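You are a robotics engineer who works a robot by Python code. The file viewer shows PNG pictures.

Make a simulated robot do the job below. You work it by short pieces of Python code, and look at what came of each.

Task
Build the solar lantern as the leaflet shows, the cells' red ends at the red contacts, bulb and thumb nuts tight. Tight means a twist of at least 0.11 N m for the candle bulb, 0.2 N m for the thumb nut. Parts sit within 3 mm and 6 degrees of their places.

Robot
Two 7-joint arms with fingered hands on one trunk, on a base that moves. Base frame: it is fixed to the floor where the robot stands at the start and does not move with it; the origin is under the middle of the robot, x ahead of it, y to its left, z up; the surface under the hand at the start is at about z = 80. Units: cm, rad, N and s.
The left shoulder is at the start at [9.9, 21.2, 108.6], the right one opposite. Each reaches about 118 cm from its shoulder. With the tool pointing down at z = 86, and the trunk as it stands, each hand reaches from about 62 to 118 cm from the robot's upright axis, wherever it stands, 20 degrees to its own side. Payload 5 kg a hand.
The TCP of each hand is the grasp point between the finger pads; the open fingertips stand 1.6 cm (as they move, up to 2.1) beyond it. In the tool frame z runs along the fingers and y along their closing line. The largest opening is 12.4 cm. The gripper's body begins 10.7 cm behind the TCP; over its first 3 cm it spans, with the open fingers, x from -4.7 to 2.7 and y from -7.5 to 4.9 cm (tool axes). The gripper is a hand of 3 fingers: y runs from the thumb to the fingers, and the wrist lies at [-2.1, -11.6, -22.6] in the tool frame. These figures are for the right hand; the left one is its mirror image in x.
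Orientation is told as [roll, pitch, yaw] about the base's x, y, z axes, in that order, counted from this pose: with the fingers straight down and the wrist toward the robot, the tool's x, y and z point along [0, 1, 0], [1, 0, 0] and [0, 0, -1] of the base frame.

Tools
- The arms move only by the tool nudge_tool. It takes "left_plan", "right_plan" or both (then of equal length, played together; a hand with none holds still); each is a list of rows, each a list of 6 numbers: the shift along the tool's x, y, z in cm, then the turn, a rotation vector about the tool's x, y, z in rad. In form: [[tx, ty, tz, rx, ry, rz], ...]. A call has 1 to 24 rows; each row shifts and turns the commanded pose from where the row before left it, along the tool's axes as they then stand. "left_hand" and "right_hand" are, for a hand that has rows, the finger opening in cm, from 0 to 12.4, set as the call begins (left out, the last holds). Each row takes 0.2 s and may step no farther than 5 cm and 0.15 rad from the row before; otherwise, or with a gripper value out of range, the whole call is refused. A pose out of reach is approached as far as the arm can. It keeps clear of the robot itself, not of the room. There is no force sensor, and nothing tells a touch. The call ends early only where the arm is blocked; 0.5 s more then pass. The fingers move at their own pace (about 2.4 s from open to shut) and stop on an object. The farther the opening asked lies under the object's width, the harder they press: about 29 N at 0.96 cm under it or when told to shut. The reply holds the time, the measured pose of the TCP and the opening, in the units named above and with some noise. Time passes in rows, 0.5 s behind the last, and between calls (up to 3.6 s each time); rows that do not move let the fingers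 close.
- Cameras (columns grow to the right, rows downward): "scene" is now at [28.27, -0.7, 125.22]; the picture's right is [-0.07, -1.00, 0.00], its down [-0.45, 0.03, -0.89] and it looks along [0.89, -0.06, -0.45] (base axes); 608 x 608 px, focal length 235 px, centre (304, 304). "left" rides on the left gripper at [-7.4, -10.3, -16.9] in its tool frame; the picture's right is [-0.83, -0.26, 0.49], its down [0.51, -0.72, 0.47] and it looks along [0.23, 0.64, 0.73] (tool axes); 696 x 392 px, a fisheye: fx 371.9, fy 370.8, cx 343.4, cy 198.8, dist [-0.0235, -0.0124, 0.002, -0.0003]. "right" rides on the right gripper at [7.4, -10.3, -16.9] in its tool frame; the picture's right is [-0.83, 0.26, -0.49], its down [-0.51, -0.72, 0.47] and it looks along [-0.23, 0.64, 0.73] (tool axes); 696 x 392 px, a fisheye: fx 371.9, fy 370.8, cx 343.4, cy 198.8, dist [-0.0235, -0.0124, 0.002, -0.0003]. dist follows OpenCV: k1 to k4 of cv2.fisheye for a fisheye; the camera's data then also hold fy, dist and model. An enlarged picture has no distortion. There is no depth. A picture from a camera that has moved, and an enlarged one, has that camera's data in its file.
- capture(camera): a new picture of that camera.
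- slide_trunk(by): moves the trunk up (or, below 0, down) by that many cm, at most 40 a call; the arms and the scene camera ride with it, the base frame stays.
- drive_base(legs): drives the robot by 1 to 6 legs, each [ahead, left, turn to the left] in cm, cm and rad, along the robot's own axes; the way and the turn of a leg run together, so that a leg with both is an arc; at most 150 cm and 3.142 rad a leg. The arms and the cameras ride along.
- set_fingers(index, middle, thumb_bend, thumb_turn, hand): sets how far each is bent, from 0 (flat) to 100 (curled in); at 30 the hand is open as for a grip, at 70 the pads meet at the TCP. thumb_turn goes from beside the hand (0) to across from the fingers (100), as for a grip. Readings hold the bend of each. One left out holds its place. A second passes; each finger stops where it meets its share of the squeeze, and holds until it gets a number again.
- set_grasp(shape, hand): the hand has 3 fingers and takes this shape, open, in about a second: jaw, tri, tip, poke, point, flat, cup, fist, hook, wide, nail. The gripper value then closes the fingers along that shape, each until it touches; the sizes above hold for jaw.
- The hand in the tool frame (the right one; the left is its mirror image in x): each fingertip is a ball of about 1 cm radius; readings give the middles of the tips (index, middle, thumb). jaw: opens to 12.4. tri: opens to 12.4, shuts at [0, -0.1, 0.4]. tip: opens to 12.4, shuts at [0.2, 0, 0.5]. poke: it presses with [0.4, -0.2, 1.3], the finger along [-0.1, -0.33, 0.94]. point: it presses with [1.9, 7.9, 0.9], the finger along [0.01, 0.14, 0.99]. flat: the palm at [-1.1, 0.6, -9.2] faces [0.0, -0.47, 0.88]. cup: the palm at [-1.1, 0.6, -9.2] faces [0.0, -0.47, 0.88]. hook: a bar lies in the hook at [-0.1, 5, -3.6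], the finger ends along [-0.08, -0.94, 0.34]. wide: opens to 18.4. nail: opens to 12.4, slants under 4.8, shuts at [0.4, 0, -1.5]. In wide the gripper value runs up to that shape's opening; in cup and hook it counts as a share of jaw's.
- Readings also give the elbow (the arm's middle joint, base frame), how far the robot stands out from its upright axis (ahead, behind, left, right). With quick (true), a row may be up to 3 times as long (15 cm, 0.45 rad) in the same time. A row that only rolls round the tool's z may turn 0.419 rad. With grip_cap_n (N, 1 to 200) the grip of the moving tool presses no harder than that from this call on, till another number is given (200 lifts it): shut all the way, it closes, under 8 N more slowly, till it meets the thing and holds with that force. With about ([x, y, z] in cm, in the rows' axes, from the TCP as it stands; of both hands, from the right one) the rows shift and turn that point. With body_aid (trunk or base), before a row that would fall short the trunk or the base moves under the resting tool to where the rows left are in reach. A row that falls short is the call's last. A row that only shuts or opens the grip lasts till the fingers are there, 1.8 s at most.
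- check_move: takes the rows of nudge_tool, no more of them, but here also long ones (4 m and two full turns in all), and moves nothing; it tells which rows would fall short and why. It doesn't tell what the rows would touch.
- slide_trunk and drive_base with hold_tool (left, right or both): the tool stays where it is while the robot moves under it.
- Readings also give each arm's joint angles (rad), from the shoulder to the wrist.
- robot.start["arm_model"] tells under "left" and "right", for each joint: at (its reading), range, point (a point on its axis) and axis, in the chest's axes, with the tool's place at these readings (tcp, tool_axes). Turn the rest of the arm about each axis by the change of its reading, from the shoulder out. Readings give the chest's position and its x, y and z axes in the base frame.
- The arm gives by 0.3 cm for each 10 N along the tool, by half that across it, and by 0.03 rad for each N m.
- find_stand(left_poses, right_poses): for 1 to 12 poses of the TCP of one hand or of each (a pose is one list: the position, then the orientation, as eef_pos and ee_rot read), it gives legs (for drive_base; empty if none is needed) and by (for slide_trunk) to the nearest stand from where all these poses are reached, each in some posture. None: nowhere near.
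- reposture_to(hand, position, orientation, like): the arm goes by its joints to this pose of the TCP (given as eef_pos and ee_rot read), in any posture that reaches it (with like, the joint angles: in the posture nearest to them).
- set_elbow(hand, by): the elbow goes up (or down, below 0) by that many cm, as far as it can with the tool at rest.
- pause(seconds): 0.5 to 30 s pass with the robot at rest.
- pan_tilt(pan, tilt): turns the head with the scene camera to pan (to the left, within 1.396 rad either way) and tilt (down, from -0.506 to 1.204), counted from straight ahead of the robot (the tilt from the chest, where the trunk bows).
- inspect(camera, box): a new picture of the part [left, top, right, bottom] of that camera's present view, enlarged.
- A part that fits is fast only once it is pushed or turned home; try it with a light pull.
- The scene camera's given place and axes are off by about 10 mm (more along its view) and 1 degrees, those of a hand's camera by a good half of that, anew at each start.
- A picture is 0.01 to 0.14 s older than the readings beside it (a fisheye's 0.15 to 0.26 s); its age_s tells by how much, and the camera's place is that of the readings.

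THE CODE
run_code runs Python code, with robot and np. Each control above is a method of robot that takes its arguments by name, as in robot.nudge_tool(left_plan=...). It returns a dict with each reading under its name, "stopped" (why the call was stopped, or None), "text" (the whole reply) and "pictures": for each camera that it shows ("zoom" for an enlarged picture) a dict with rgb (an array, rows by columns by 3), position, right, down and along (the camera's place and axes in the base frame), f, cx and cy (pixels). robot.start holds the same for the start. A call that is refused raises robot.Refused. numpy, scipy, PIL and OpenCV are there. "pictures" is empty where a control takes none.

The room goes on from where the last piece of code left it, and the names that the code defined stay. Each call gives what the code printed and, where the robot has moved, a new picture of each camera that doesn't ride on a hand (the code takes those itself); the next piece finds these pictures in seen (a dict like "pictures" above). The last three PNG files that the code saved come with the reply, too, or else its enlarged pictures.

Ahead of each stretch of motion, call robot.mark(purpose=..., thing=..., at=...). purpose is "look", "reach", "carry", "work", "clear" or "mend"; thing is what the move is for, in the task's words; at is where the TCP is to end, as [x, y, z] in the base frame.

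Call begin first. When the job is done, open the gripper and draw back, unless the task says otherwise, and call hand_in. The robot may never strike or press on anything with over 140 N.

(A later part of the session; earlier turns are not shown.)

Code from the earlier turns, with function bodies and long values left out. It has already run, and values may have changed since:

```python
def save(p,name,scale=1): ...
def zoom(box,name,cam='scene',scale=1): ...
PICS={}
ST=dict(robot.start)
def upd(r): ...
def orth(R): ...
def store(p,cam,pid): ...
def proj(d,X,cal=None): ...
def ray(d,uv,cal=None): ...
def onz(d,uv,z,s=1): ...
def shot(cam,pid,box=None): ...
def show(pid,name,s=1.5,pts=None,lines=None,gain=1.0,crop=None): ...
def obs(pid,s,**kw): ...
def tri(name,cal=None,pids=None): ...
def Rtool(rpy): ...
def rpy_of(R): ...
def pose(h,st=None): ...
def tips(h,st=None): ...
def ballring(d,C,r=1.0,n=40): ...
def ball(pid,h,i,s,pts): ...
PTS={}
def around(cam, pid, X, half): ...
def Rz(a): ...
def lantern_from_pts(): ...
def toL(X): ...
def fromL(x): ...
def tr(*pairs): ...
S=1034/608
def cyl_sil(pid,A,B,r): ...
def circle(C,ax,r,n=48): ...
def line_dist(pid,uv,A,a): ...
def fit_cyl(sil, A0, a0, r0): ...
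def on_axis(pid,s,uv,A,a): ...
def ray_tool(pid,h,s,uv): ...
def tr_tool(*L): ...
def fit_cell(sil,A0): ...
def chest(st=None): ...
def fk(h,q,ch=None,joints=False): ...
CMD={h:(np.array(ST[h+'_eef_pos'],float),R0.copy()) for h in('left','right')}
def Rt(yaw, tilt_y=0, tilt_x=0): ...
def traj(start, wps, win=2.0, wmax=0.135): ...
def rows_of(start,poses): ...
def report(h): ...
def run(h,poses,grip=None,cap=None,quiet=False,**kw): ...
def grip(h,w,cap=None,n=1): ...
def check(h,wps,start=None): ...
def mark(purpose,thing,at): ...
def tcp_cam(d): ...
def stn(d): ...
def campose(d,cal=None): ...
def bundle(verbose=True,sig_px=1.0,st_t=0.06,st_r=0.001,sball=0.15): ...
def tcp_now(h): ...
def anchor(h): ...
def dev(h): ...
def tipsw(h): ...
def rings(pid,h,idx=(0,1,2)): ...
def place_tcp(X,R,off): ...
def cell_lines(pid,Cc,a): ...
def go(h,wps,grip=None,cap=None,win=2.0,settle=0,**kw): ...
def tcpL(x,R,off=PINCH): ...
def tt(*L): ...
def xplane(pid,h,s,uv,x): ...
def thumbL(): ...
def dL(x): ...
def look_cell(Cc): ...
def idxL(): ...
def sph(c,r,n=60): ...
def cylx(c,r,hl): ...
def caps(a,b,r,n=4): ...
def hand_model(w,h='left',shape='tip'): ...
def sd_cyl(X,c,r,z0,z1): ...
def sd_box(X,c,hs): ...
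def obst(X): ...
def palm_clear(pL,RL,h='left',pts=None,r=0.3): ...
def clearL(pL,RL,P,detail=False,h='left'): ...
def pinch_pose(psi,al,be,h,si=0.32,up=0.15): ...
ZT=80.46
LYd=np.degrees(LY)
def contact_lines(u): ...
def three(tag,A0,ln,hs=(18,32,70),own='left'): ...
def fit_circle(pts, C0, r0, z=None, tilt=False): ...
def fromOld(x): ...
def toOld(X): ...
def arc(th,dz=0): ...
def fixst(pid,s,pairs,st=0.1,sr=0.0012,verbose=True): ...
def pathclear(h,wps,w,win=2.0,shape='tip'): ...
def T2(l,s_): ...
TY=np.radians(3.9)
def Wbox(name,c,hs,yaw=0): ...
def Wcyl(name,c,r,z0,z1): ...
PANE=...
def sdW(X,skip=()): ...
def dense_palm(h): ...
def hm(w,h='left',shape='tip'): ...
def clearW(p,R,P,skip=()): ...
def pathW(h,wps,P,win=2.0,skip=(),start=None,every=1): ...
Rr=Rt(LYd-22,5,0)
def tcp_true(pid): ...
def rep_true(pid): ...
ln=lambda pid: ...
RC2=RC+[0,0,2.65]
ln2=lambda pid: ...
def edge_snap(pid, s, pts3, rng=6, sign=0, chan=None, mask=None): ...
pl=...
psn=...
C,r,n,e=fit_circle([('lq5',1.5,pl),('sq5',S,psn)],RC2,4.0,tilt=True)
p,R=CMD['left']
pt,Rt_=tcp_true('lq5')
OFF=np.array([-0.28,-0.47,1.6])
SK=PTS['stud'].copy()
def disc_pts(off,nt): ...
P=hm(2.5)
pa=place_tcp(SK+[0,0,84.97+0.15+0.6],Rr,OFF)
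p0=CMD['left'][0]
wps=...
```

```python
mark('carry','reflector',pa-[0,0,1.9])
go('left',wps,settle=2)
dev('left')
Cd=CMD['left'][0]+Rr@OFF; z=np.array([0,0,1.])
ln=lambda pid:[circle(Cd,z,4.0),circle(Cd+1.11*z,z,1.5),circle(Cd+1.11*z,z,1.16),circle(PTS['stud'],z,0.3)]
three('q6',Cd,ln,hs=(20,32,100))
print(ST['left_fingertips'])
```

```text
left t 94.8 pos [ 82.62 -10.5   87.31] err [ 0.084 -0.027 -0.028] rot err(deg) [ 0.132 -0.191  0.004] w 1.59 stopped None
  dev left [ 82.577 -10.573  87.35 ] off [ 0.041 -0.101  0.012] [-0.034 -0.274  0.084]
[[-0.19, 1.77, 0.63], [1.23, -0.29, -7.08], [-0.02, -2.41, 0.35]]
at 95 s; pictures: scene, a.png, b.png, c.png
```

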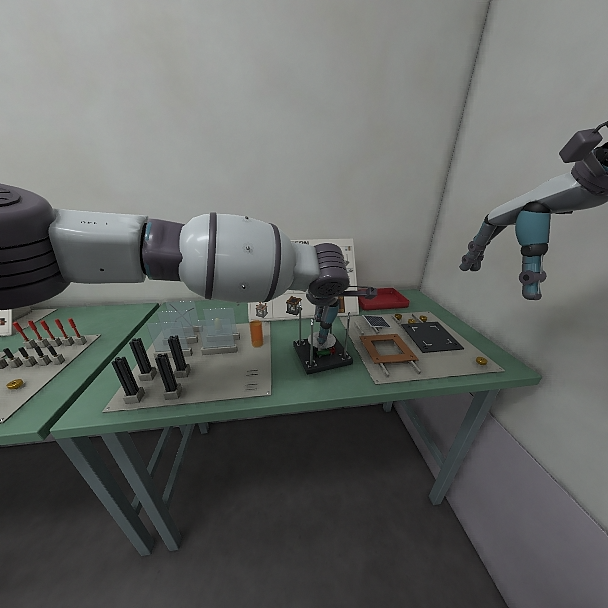

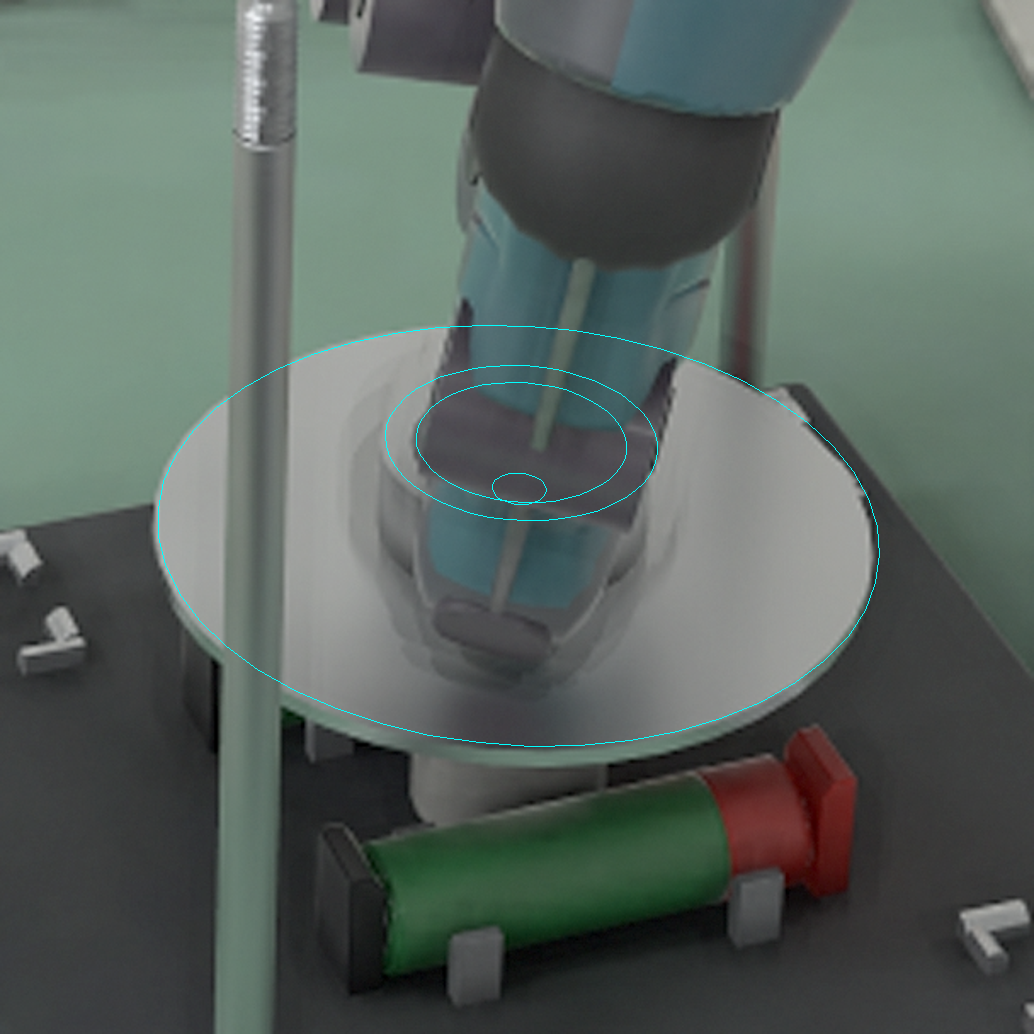

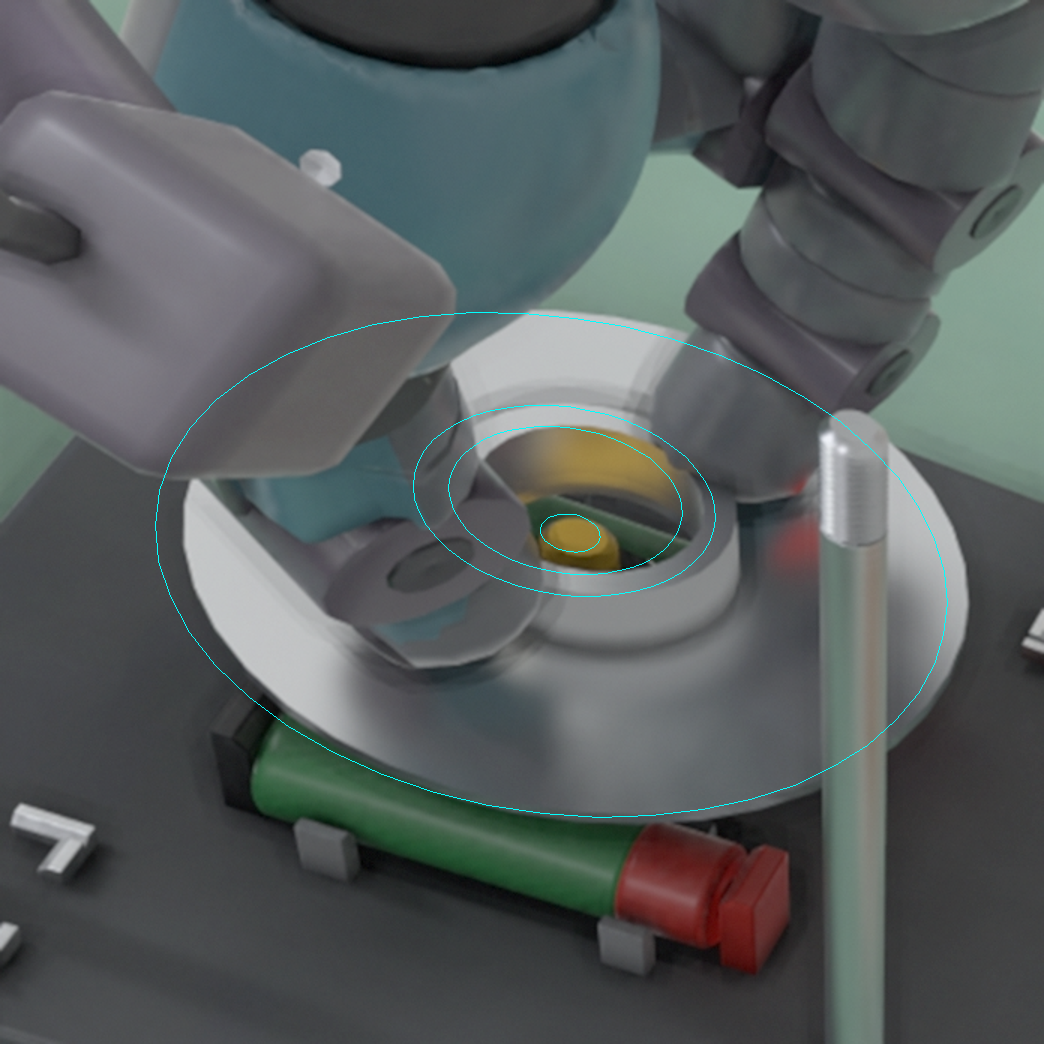

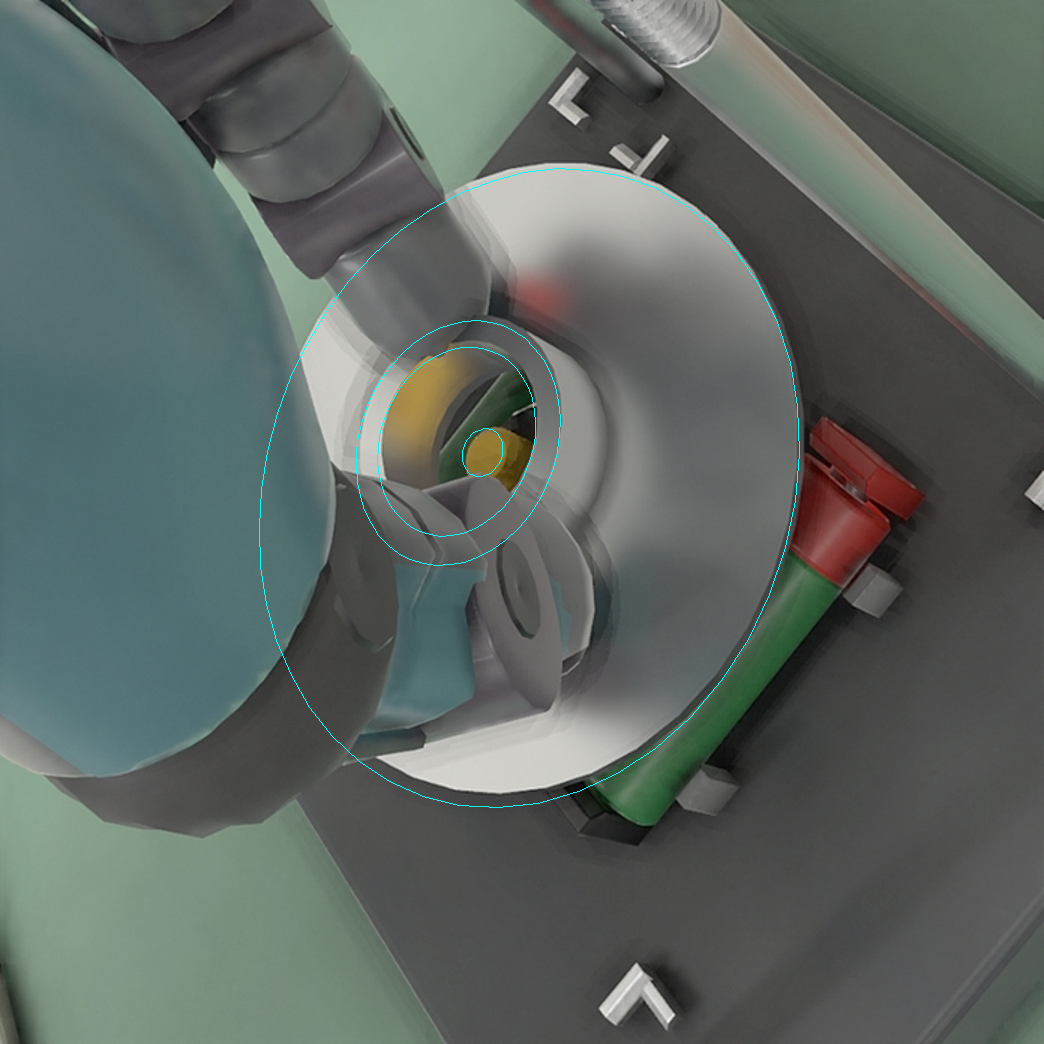

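```python
fixst('rq6',1.5,[(PTS['stud'],(573,536))]); fixst('lq6',1.5,[(PTS['stud'],(484,453))])
pr=[(184,520),(196,590),(240,665),(300,722),(400,777),(500,809),(600,823),(700,820),(780,806),(900,740),(950,675),(968,595),(950,530),(905,470),(660,326),(600,314),(540,310)]
pl=[(450,193),(500,171),(560,163),(630,171),(690,203),(750,272),(785,350),(799,440),(791,530),(762,615),(720,680),(660,745),(590,780),(500,793),(430,785),(380,762)]
psn=[(153,520),(170,460),(215,408),(310,357),(420,330),(720,371),(800,422),(850,475),(875,550),(855,630),(800,688),(700,733),(560,751),(420,737),(310,700),(200,628)]
for sub in([('rq6',1.5,pr),('sq6',S,psn)],[('rq6',1.5,pr),('lq6',1.5,pl)],[('rq6',1.5,pr),('sq6',S,psn),('lq6',1.5,pl)]):
    C,r,n,e=fit_circle(sub,Cd,4.0,tilt=True); print(C,C[:2]-SK[:2],round(r,3),np.degrees(n[:2]),round(e,3))
ln=lambda:[circle(C,n,r),circle(C+1.11*n,n,1.5),circle(C+1.11*n,n,1.16),circle(PTS['stud'],z,0.3)]
show('sq6','a.png',s=1.7,gain=1.3,lines=ln()); show('rq6','b.png',gain=1.3,lines=ln()); show('lq6','c.png',gain=1.3,lines=ln())
rep_true('lq6')
```

```text
fix rq6 [0.003 0.02  0.013] [ 0.009 -0.004  0.004] res [-0.  -0.1]
  fix lq6 [0.004 0.008 0.006] [ 0.002 -0.001  0.001] res [-0.  0.]
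[ 82.363 -10.566  85.47 ] [ 0.311 -0.018] 4.021 [-0.777 -0.916] 0.026
[ 82.349 -10.509  85.439] [0.297 0.039] 4.022 [-1.446 -1.344] 0.045
[ 82.296 -10.551  85.517] [ 0.245 -0.003] 4.018 [-0.841 -0.884] 0.042
  true tcp [ 82.581 -10.564  87.356] off [ 0.045 -0.092  0.018] [-0.032 -0.275  0.085]
at 95 s; pictures: a.png, b.png, c.png
```

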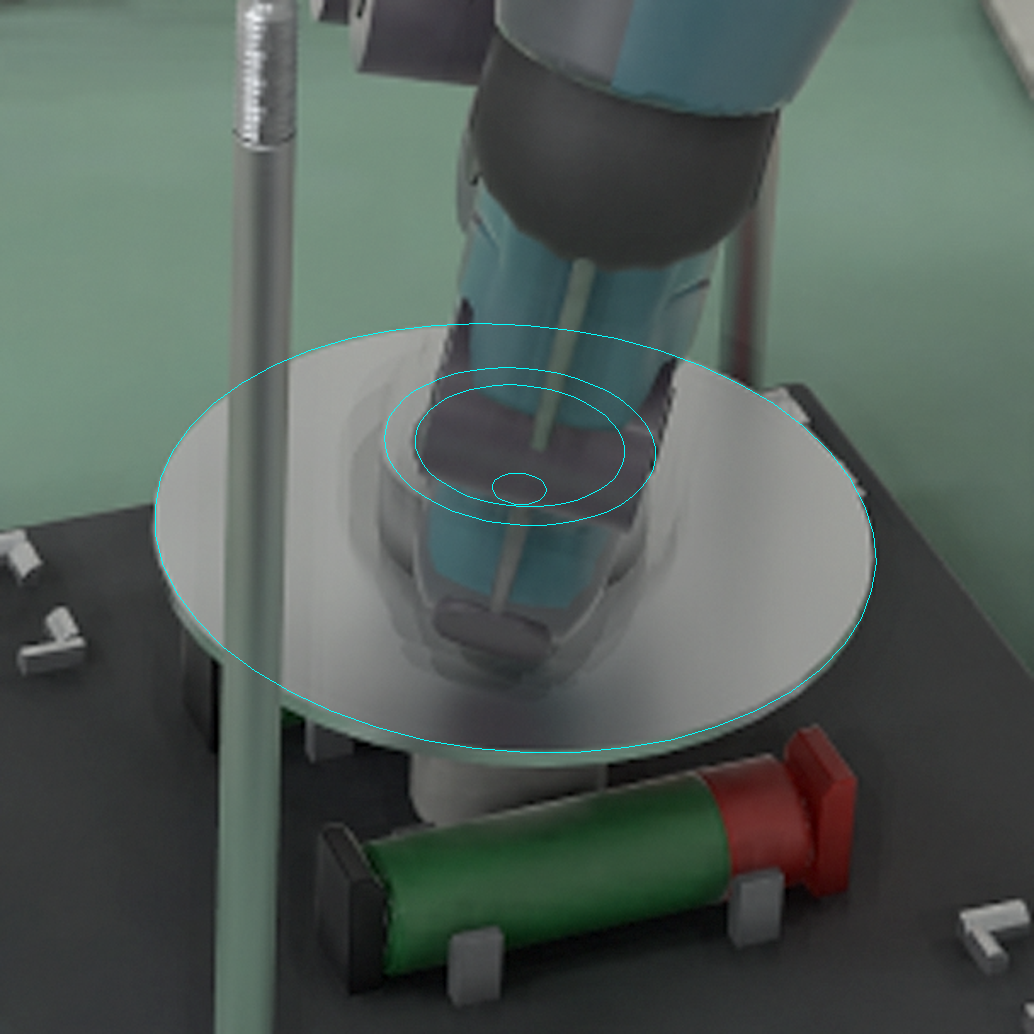

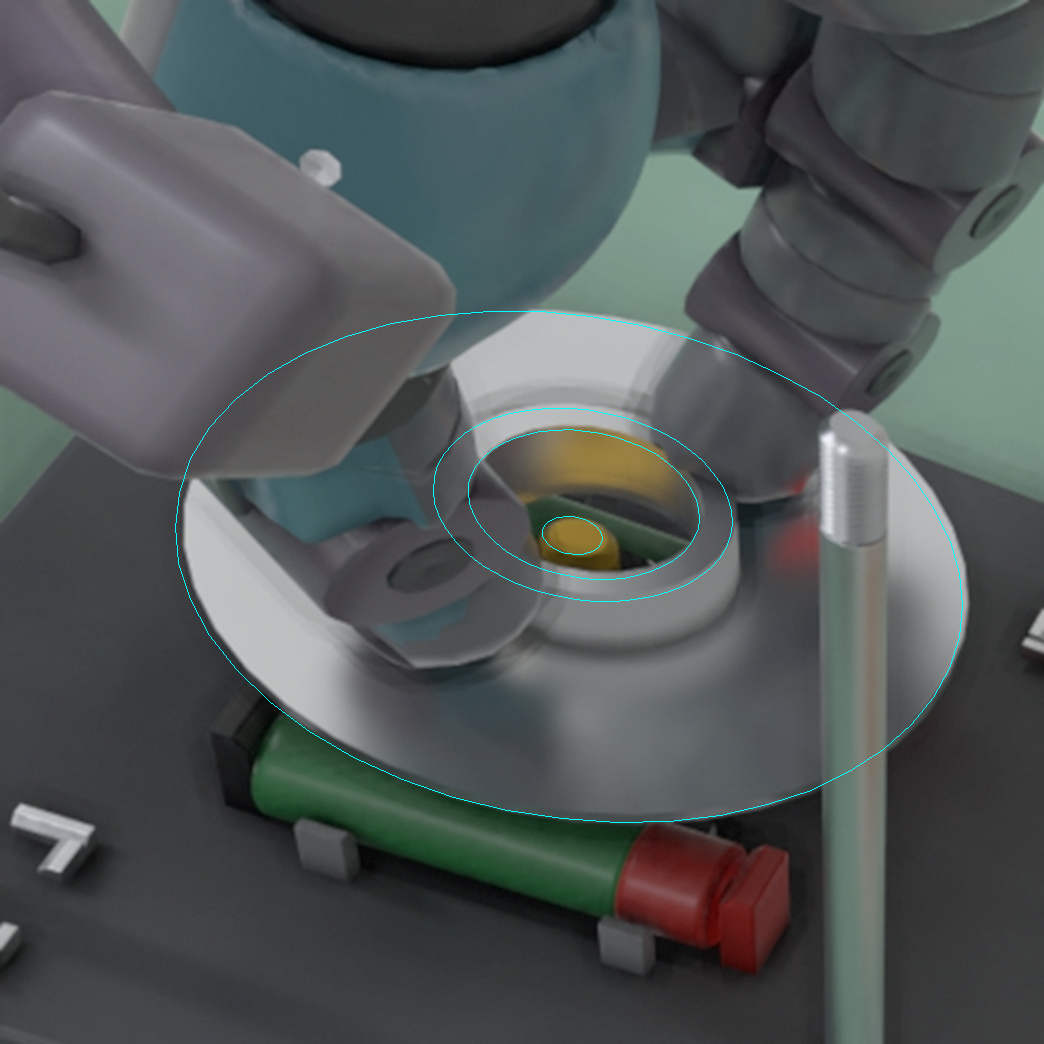

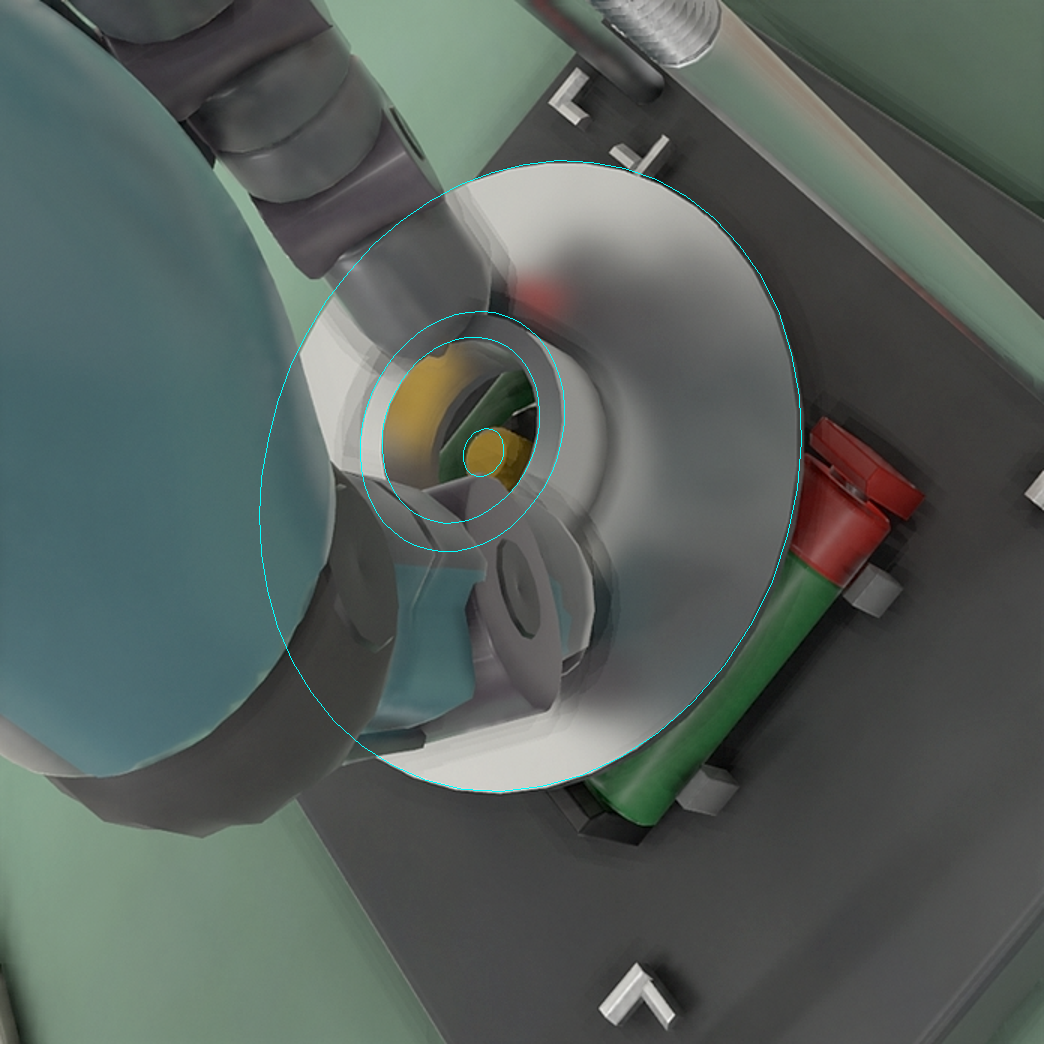

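```python
p0=CMD['left'][0]; p1=p0+[-0.27,0,-0.1]; p2=p0+[-0.27,0,-1.7]
mark('carry','reflector',p2)
go('left',[(p1,None,0.2),(p2,None,0.4)],win=1.0,settle=2)
dev('left')
Cd=SK+[0,0,83.85]
ln=lambda pid:[circle(Cd,z,4.0),circle(Cd+1.11*z,z,1.5),circle(Cd+1.11*z,z,1.16),circle(PTS['stud'],z,0.3)]
three('q7',Cd,ln,hs=(20,32,100))
print(ST['left_fingertips'])
```

```text
left t 96.7 pos [ 82.36 -10.58  85.64] err [ 0.094 -0.107  0.002] rot err(deg) [ 0.132 -0.191  0.004] w 1.65 stopped None
  dev left [ 82.245 -10.404  85.664] off [-0.021  0.069  0.026] [ 0.022 -0.309  0.103]
[[-0.19, 1.77, 0.63], [1.23, -0.29, -7.08], [-0.02, -2.41, 0.35]]
at 97 s; pictures: scene, a.png, b.png, c.png
```

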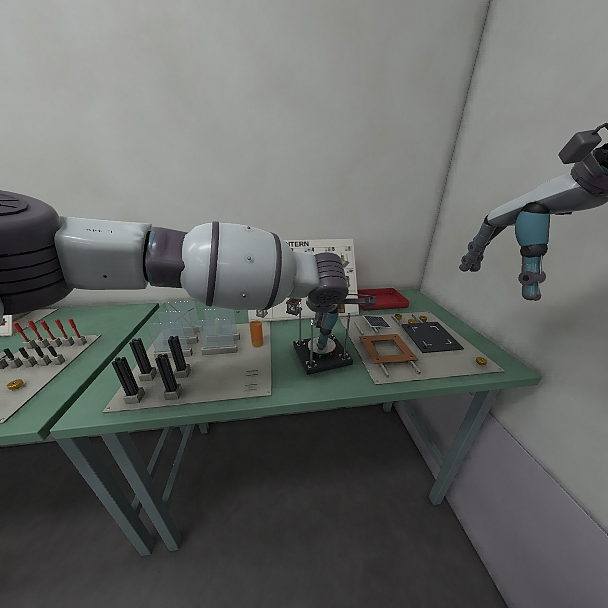

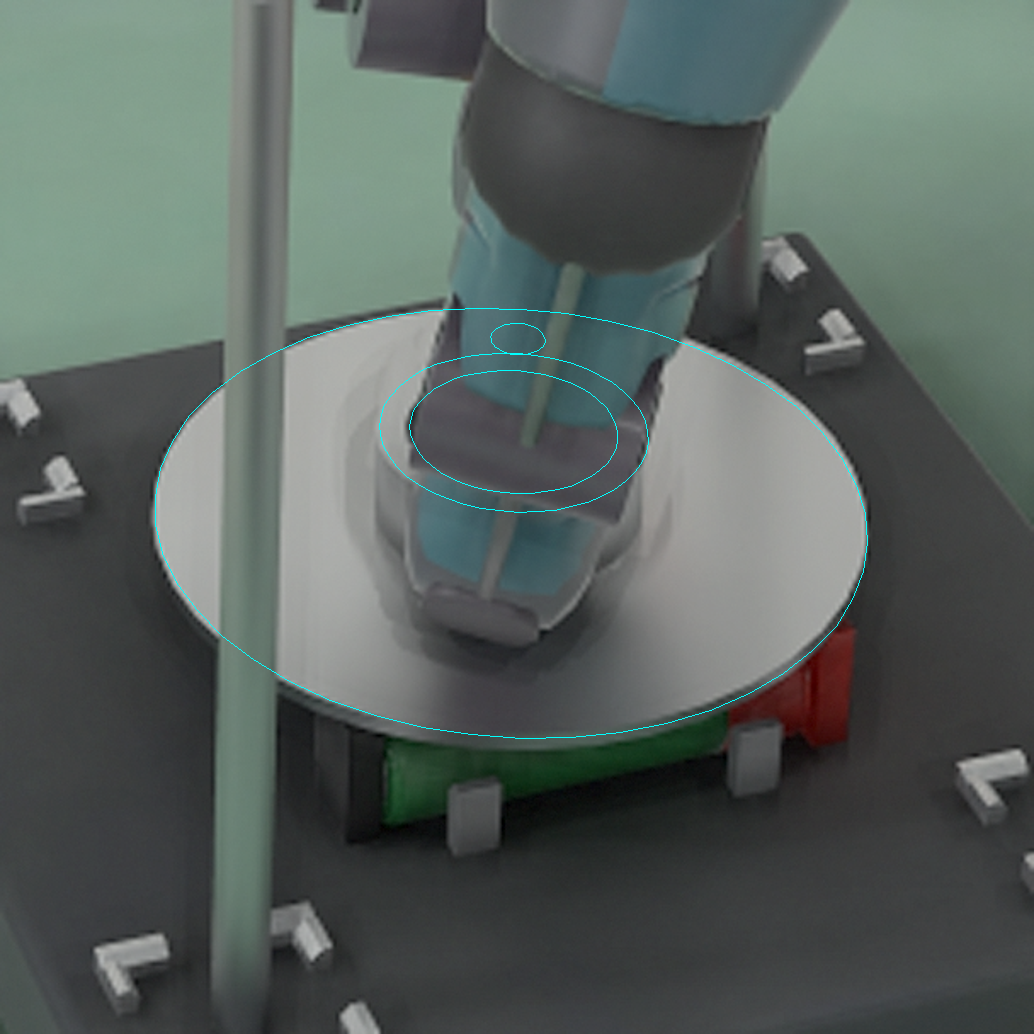

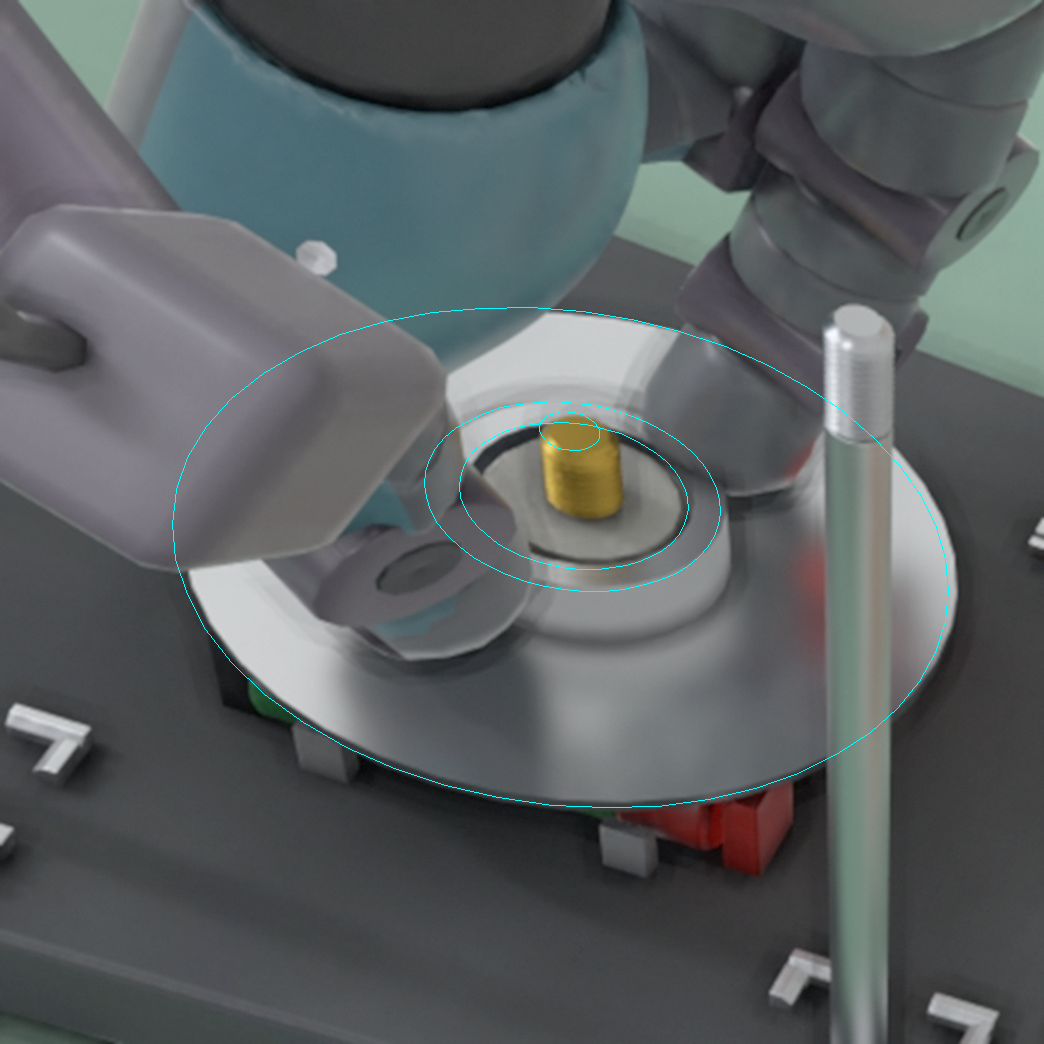

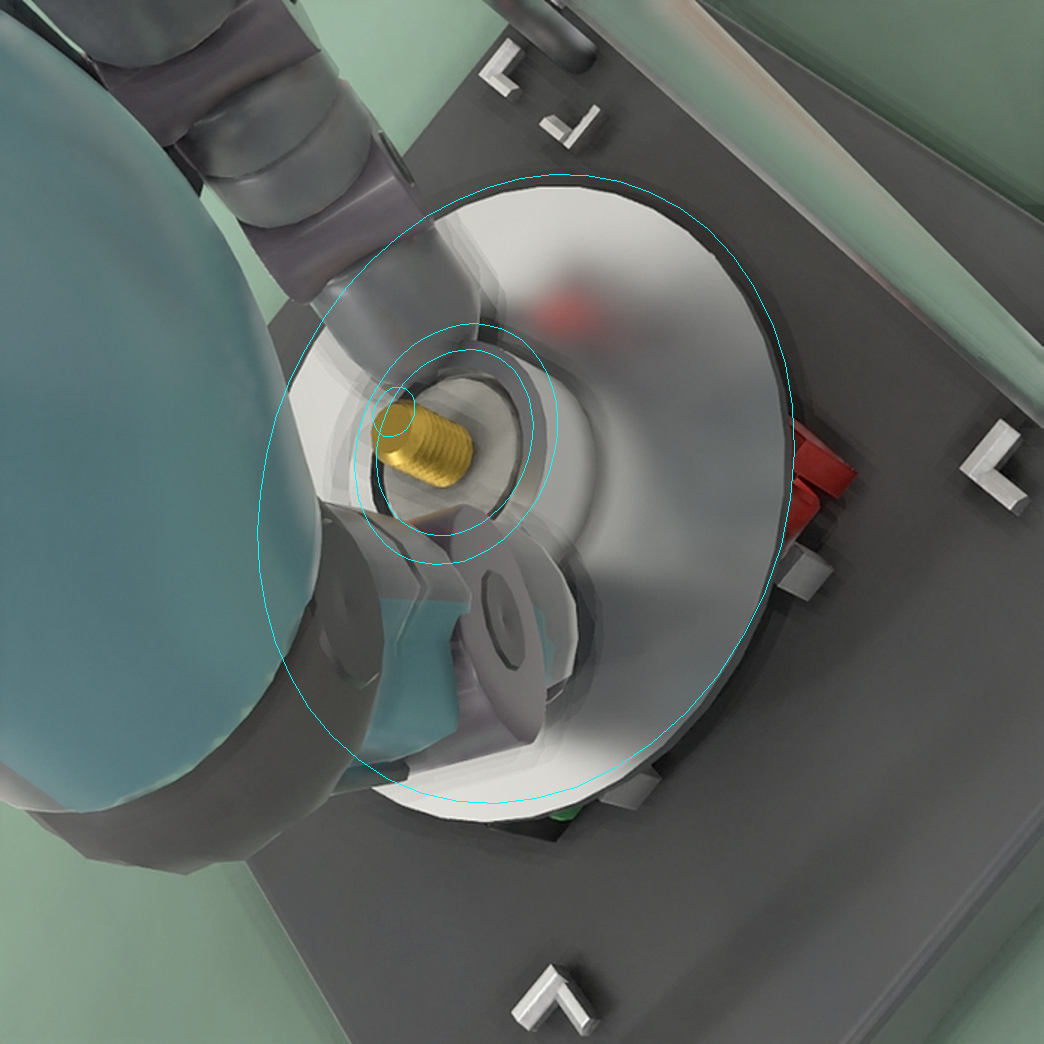

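```python
p2=CMD['left'][0]+[0,0,-0.5]
mark('carry','reflector',p2)
go('left',[(p2,None,0.3)],win=1.0,settle=2)
dev('left')
Cd=SK+[0,0,83.75]
three('q8',Cd,ln,hs=(20,32,100))
print(ST['left_fingertips'])
```

```text
left t 97.8 pos [ 82.39 -10.55  85.57] err [ 0.124 -0.077  0.432] rot err(deg) [ 0.019 -0.176  0.004] w 1.69 stopped None
  dev left [ 82.205 -10.618  85.585] off [-0.061 -0.145  0.447] [-0.081 -0.229 -0.073]
[[-0.19, 1.77, 0.63], [1.23, -0.29, -7.08], [0.12, -2.33, 0.26]]
at 98 s; pictures: scene, a.png, b.png, c.png
```

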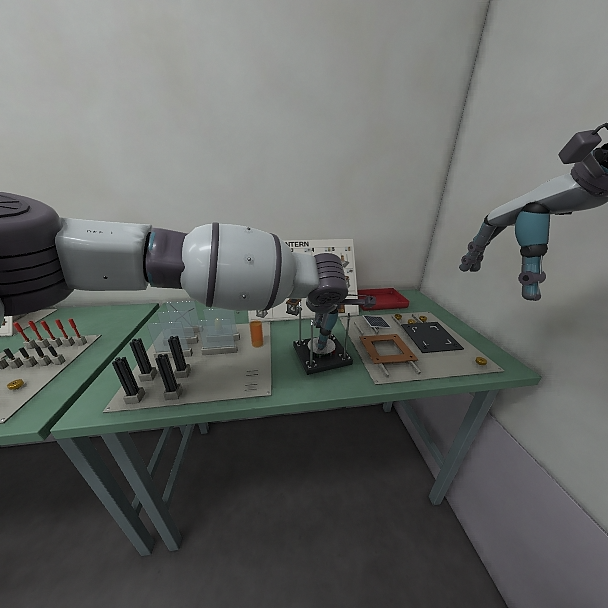

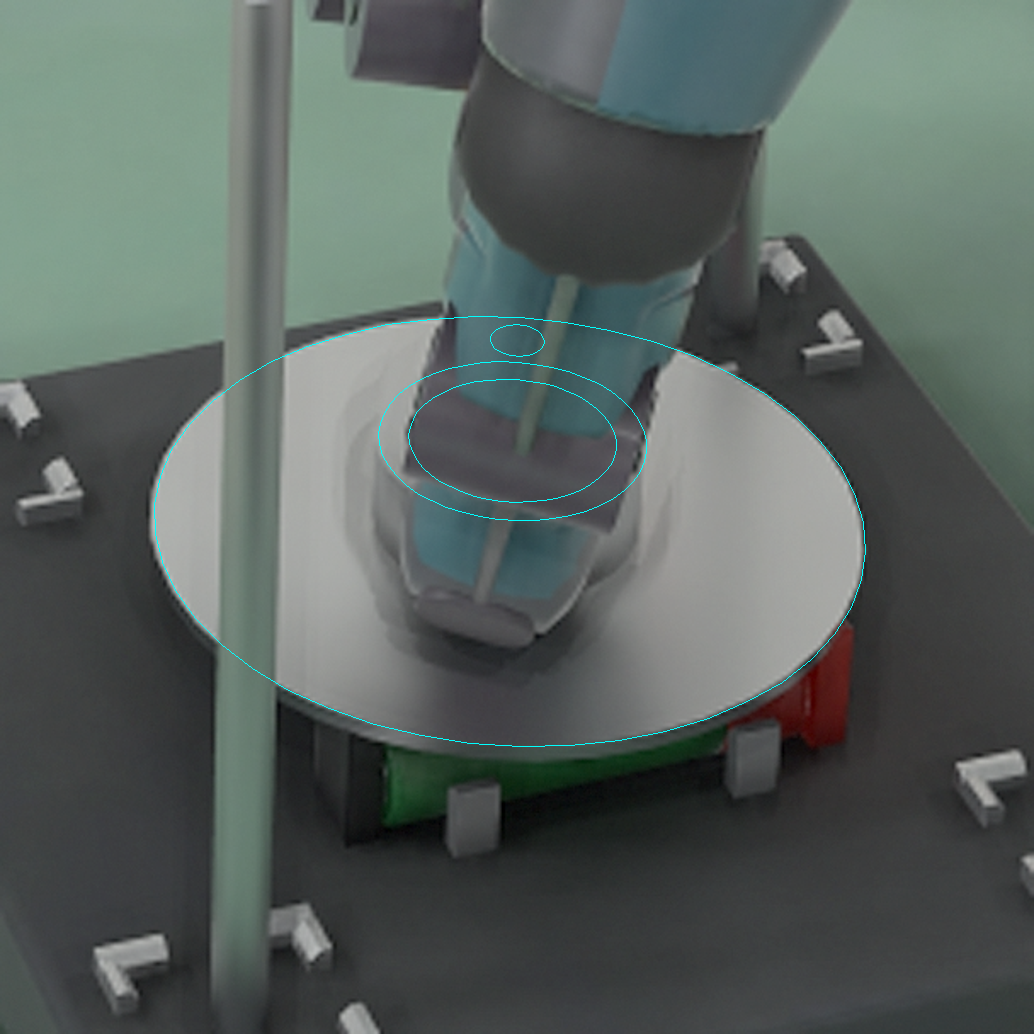

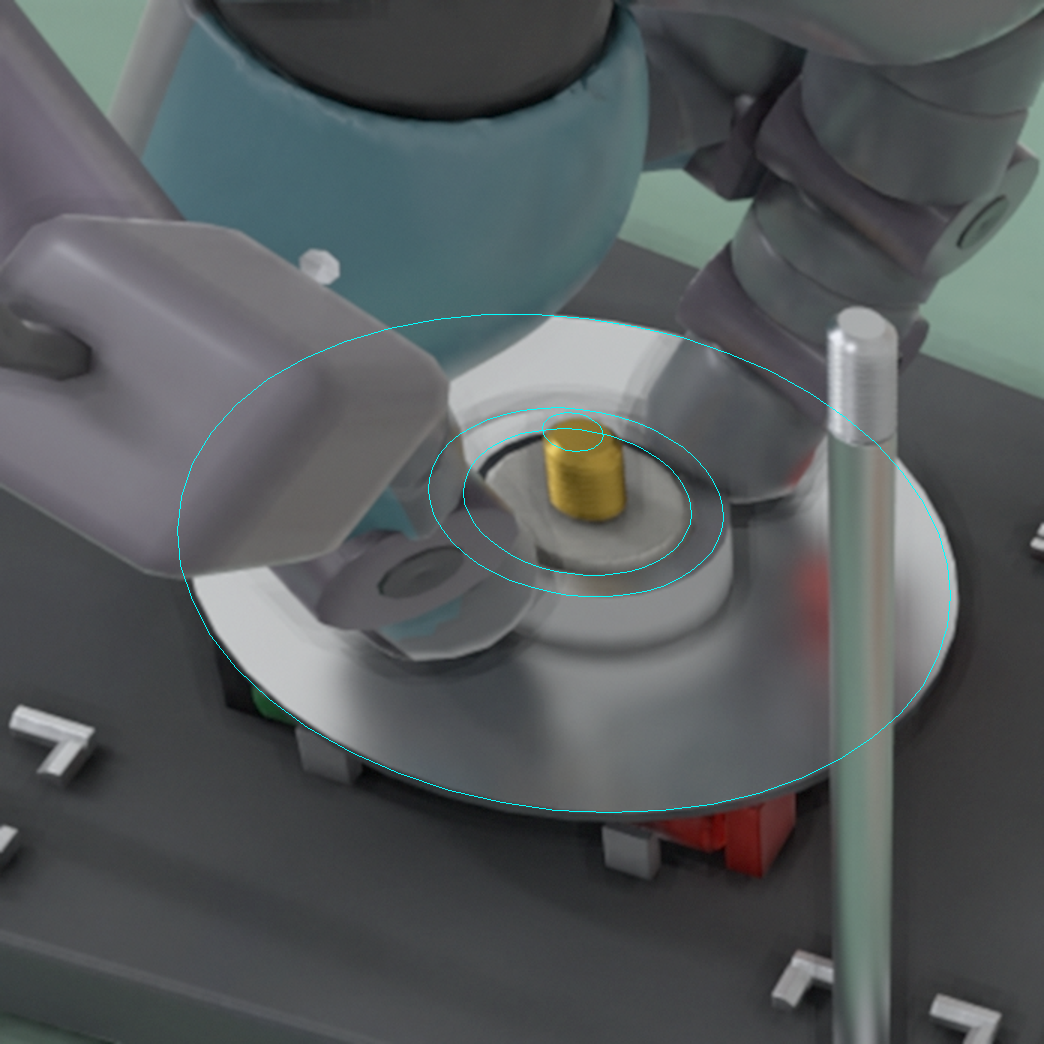

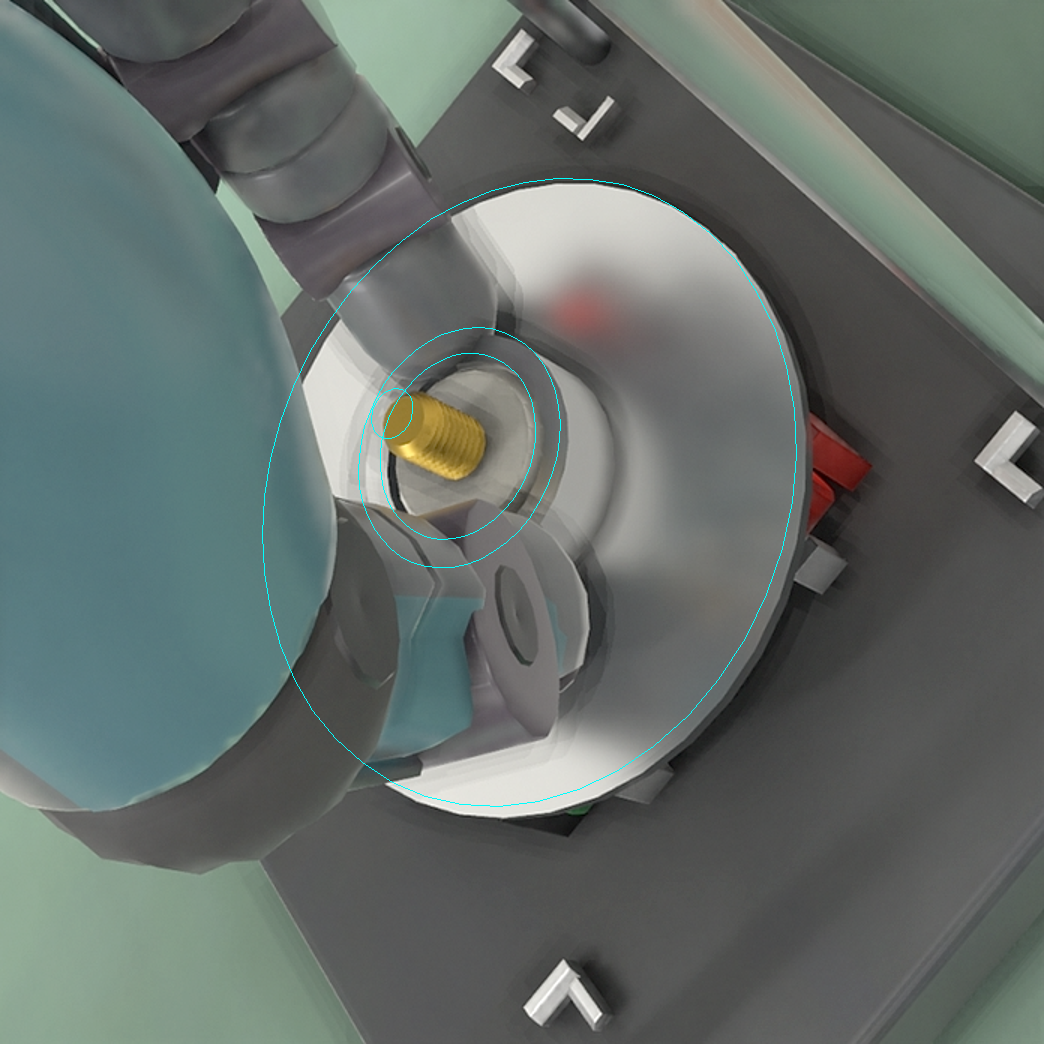

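```python
def hand_model(w,h='left',shape='tip'):
    e=(w-1.6)/2; jx=0 if shape=='tip' else 1
    it=np.array([-0.25-0.6*jx,1.75+e,0.51]); iD=np.array([-0.35-0.55*jx,2.7+e*0.82,-1.25]); iP=np.array([-0.65-0.5*jx,3.65+e*0.5,-4.25]); iM=np.array([-1.6,3.5,-9.8])
    tt_=np.array([0,-1.84-e,0.44]); tI=np.array([0.1,-3.2-e*0.75,-2.1]); tM=np.array([0.2,-4.4-e*0.25,-6.0])
    P={'itip':sph(it,0.95,120),'idist':np.vstack([caps(it,iD,0.86),cylx(iD,0.87,1.1)]),'iprox':np.vstack([caps(iD,iP,0.9),cylx(iP,1.0,1.25),caps(iP,iM,1.15),sph(iM,1.4)]),
       'ttip':sph(tt_,1.1,120),'tdist':np.vstack([caps(tt_,tI,1.05),cylx(tI,1.15,1.5),caps(tI,tM,1.2),cylx(tM,1.3,2.0)]),
       'tbase':np.vstack([sph([-0.2,-3.9,-8.6],2.3,150),sph([-0.5,-3.8,-10.3],2.3,150),sph([-0.8,-3.7,-12],1.9)])}
    if shape=='tip': P['mid']=np.vstack([cylx([1.4,0.4,-3.9],0.87,1.1),cylx([1.4,3.6,-4.1],1.0,1.25),caps([1.4,3.6,-4.1],[1.0,4,-9.9],1.15),sph([1.3,-0.45,-5.6],0.92)])
    else:
        mt=np.array([1.6,it[1],0.51]); mD=np.array([1.55,iD[1],-1.25]); mP=np.array([1.4,iP[1],-4.25])
        P['mid']=np.vstack([sph(mt,0.95,120),caps(mt,mD,0.86),cylx(mD,0.87,1.1),caps(mD,mP,0.9),cylx(mP,1.0,1.25),caps(mP,[1.0,4,-9.9],1.15)])
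    P['palm']=dense_palm('left')
    if h=='right': P={k:v*[-1,1,1] for k,v in P.items()}
    return P
BULB=np.array([95.4,22.4,ZT]); JC=np.array([0.37,0.2,0.45])
P=hm(4.4,shape='jaw')
for yaw in(-120,-105,-95,-86,-75,-65,-55,-45):
    R=Rt(yaw); p=place_tcp(BULB+[0,0,3.3],R,JC)
    d={}
    for dz in(0,2,4,6,8,10):
        for k,v in clearW(p+[0,0,dz],R,P,skip=('bulb',)).items():
            if k not in d or v[0]<d[k][0]: d[k]=v
    print(yaw,sorted(d.items(),key=lambda kv:kv[1][0])[:3])
print(robot.start['arm_model']['left'])
```

```text
-120 [('iprox', (-0.19, 'paneR2')), ('idist', (-0.18, 'paneR2')), ('tdist', (0.22, 'paneL3'))]
-105 [('iprox', (-0.06, 'paneR2')), ('idist', (0.53, 'paneR2')), ('tdist', (0.57, 'paneL3'))]
-95 [('tdist', (0.49, 'paneL3')), ('iprox', (0.7, 'paneR2')), ('tbase', (0.93, 'paneL3'))]
-86 [('tdist', (0.28, 'paneL3')), ('tbase', (1.3, 'paneL3')), ('iprox', (1.32, 'paneR2'))]
-75 [('tbase', (1.18, 'paneR2')), ('tdist', (1.2, 'paneL2')), ('palm', (1.77, 'paneR2'))]
-65 [('tbase', (0.41, 'paneR2')), ('tdist', (0.92, 'paneR2')), ('ttip', (1.53, 'holdR2'))]
-55 [('tbase', (0.1, 'paneR2')), ('tdist', (0.29, 'paneR2')), ('ttip', (1.08, 'paneR2'))]
-45 [('tbase', (-0.2, 'paneR2')), ('tdist', (-0.07, 'paneR2')), ('ttip', (0.6, 'paneR2'))]
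{'at': [1.72369, 0.98349, -0.39636, 2.33752, 1.25105, -2.0101, 0.94143], 'range': [[-1.15192, 2.96706], [-0.40143, 2.56563], [-2.56563, 2.56563], [0.03491, 2.51327], [-2.86234, 2.86234], [-2.00713, 2.00713], [-3.00197, 3.00197]], 'point': [[2.0, 12.79, 0.0], [2.0, 21.17, 0.0], [9.86, 33.12, 1.21], [28.84, 60.23, 7.49], [27.13, 51.51, 19.05], [19.55, 29.54, 38.06], [24.81, 29.54, 36.47]], 'axis': [[0.0, -1.0, 0.0], [-0.1523, 0.0, 0.9883], [-0.5477, -0.8324, -0.0844], [0.8177, -0.5112, -0.2647], [0.2524, 0.7316, -0.6333], [-0.2341, -0.5889, -0.7736], [-0.9571, -0.0002, 0.2898]], 'slides': [False, False, False, False, False, False, False], 'tcp': [42.2, 27.41, 26.69], 'tool_axes': [[-0.0003, 1.0, -0.0003], [0.8074, 0.0004, 0.59], [0.59, 0.0, -0.8074]]}
at 98 s; pictures: none, as the robot has not moved
```

```python
PANE.update({'L1':np.array([84.09,32.70,91.86]),'L2':np.array([90.53,33.13,91.86]),'L3':np.array([96.97,33.57,91.86])})
for k,c in PANE.items(): Wbox('pane'+k,[c[0],c[1],86.2],[0.2,4.45,5.7],TY); Wbox('hold'+k,[c[0],c[1],81.3],[0.75,5,0.9],TY)
def chk(h,poses,**kw):
    r=robot.check_move(**{h+'_plan':rows_of(CMD[h],poses)},**kw); print(r['text']); return r
ps=[(place_tcp(SK+[0,0,88.4],Rt(y),JC),Rt(y)) for y in range(-10,-250,-15)]
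chk('left',ps)
ps=[(place_tcp(SK+[0,0,88.4],Rt(y),JC),Rt(y)) for y in range(-10,150,10)]
chk('left',ps)
```

```text
left hand would fall short: row 15, 16 (row 15: joint 6, 7 at its end (1 is at the shoulder); short by 0.3 cm and 0.14 rad; another posture of the arm reaches the last pose; with body_aid the robot looks for a place from which the rows are in reach)
left fingertips at the last pose, as now bent (base frame): [[81.6, -8.9, 88.3], [81.6, -11.5, 96.0], [83.7, -12.5, 88.6]]
every row is in reach
left fingertips at the last pose, as now bent (base frame): [[81.2, -9.1, 88.3], [81.9, -11.5, 96.0], [84.2, -12.0, 88.6]]
at 98 s; pictures: scene
```

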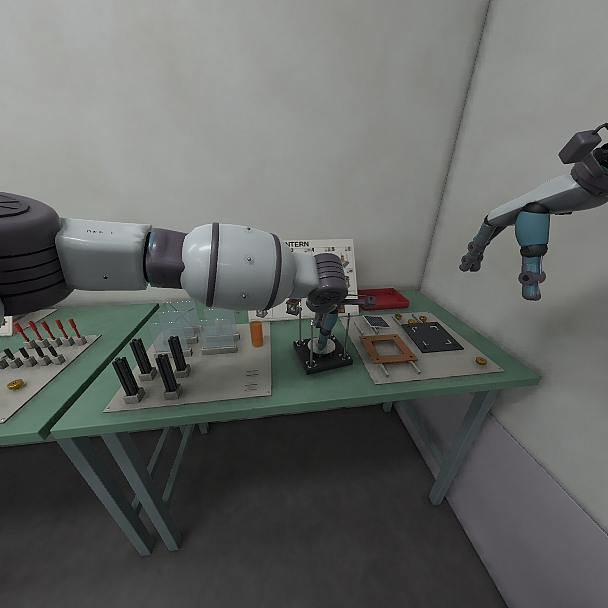

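```python
p0=CMD['left'][0]; top=np.array([83.0,-9.0,100.0])
wps=[(p0+[0,0,0.45],None,0.25),(p0+[0,0,2.5],None,1.5),([p0[0],p0[1],94],None,3.5),(top,Rt(LYd-26),4)]
pathW('left',wps,hm(3.5),skip=('stud','socket'))
mark('clear','reflector',top)
go('left',wps,grip=3.5,cap=20)
mark('reach','candle bulb',BULB+[0,0,3.8])
r=upd(robot.set_grasp(shape='jaw',hand='left')); print(ST['left_fingertips'],ST['left_width'],r['stopped'])
Cd=SK+[0,0,83.74]
around('scene','sq9',Cd,20); show('sq9','a.png',s=1.7,gain=1.3,lines=ln('sq9'))
around('right','rq9',Cd,30); show('rq9','b.png',s=1.5,gain=1.3,lines=ln('rq9'))
shot('left','lq9'); show('lq9','c.png',s=1.5)
```

```text
[ 82.3 -10.5  85.2] [('palm', 0.75, 'rodNL'), ('iprox', 0.97, 'rodFR')]
[ 82.3 -10.5  85.4] [('palm', 0.93, 'rodNL'), ('iprox', 0.97, 'rodFR')]
[ 82.3 -10.5  85.9] [('iprox', 0.97, 'rodFR'), ('tdist', 0.98, 'rodNL')]
[ 82.3 -10.5  87.3] [('iprox', 0.97, 'rodFR'), ('tdist', 0.98, 'rodNL')]
[ 82.3 -10.5  89.7] [('iprox', 0.97, 'rodFR'), ('tdist', 0.98, 'rodNL')]
[ 82.3 -10.4  92.9] [('iprox', 1.14, 'rodFR'), ('tdist', 1.75, 'rodNL')]
[82.6 -9.9 96.4] [('idist', 2.49, 'rodFR'), ('tdist', 2.5, 'rodNL')]
[82.9 -9.2 99.1] [('ttip', 3.8, 'rodNL'), ('tdist', 3.85, 'rodNL')]
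[ 83.  -9. 100.] [('ttip', 4.29, 'rodNL'), ('tdist', 4.37, 'rodNL')]
left t 101.1 pos [ 83.06  -8.92 100.07] err [0.06 0.08 0.07] rot err(deg) [0.18  0.021 0.05 ] w 3.35 stopped None
[[-0.81, 6.9, 0.47], [1.61, 6.77, 0.57], [0.0, -7.01, 0.28]] 11.71 None
at 103 s; pictures: scene, a.png, b.png, c.png
```

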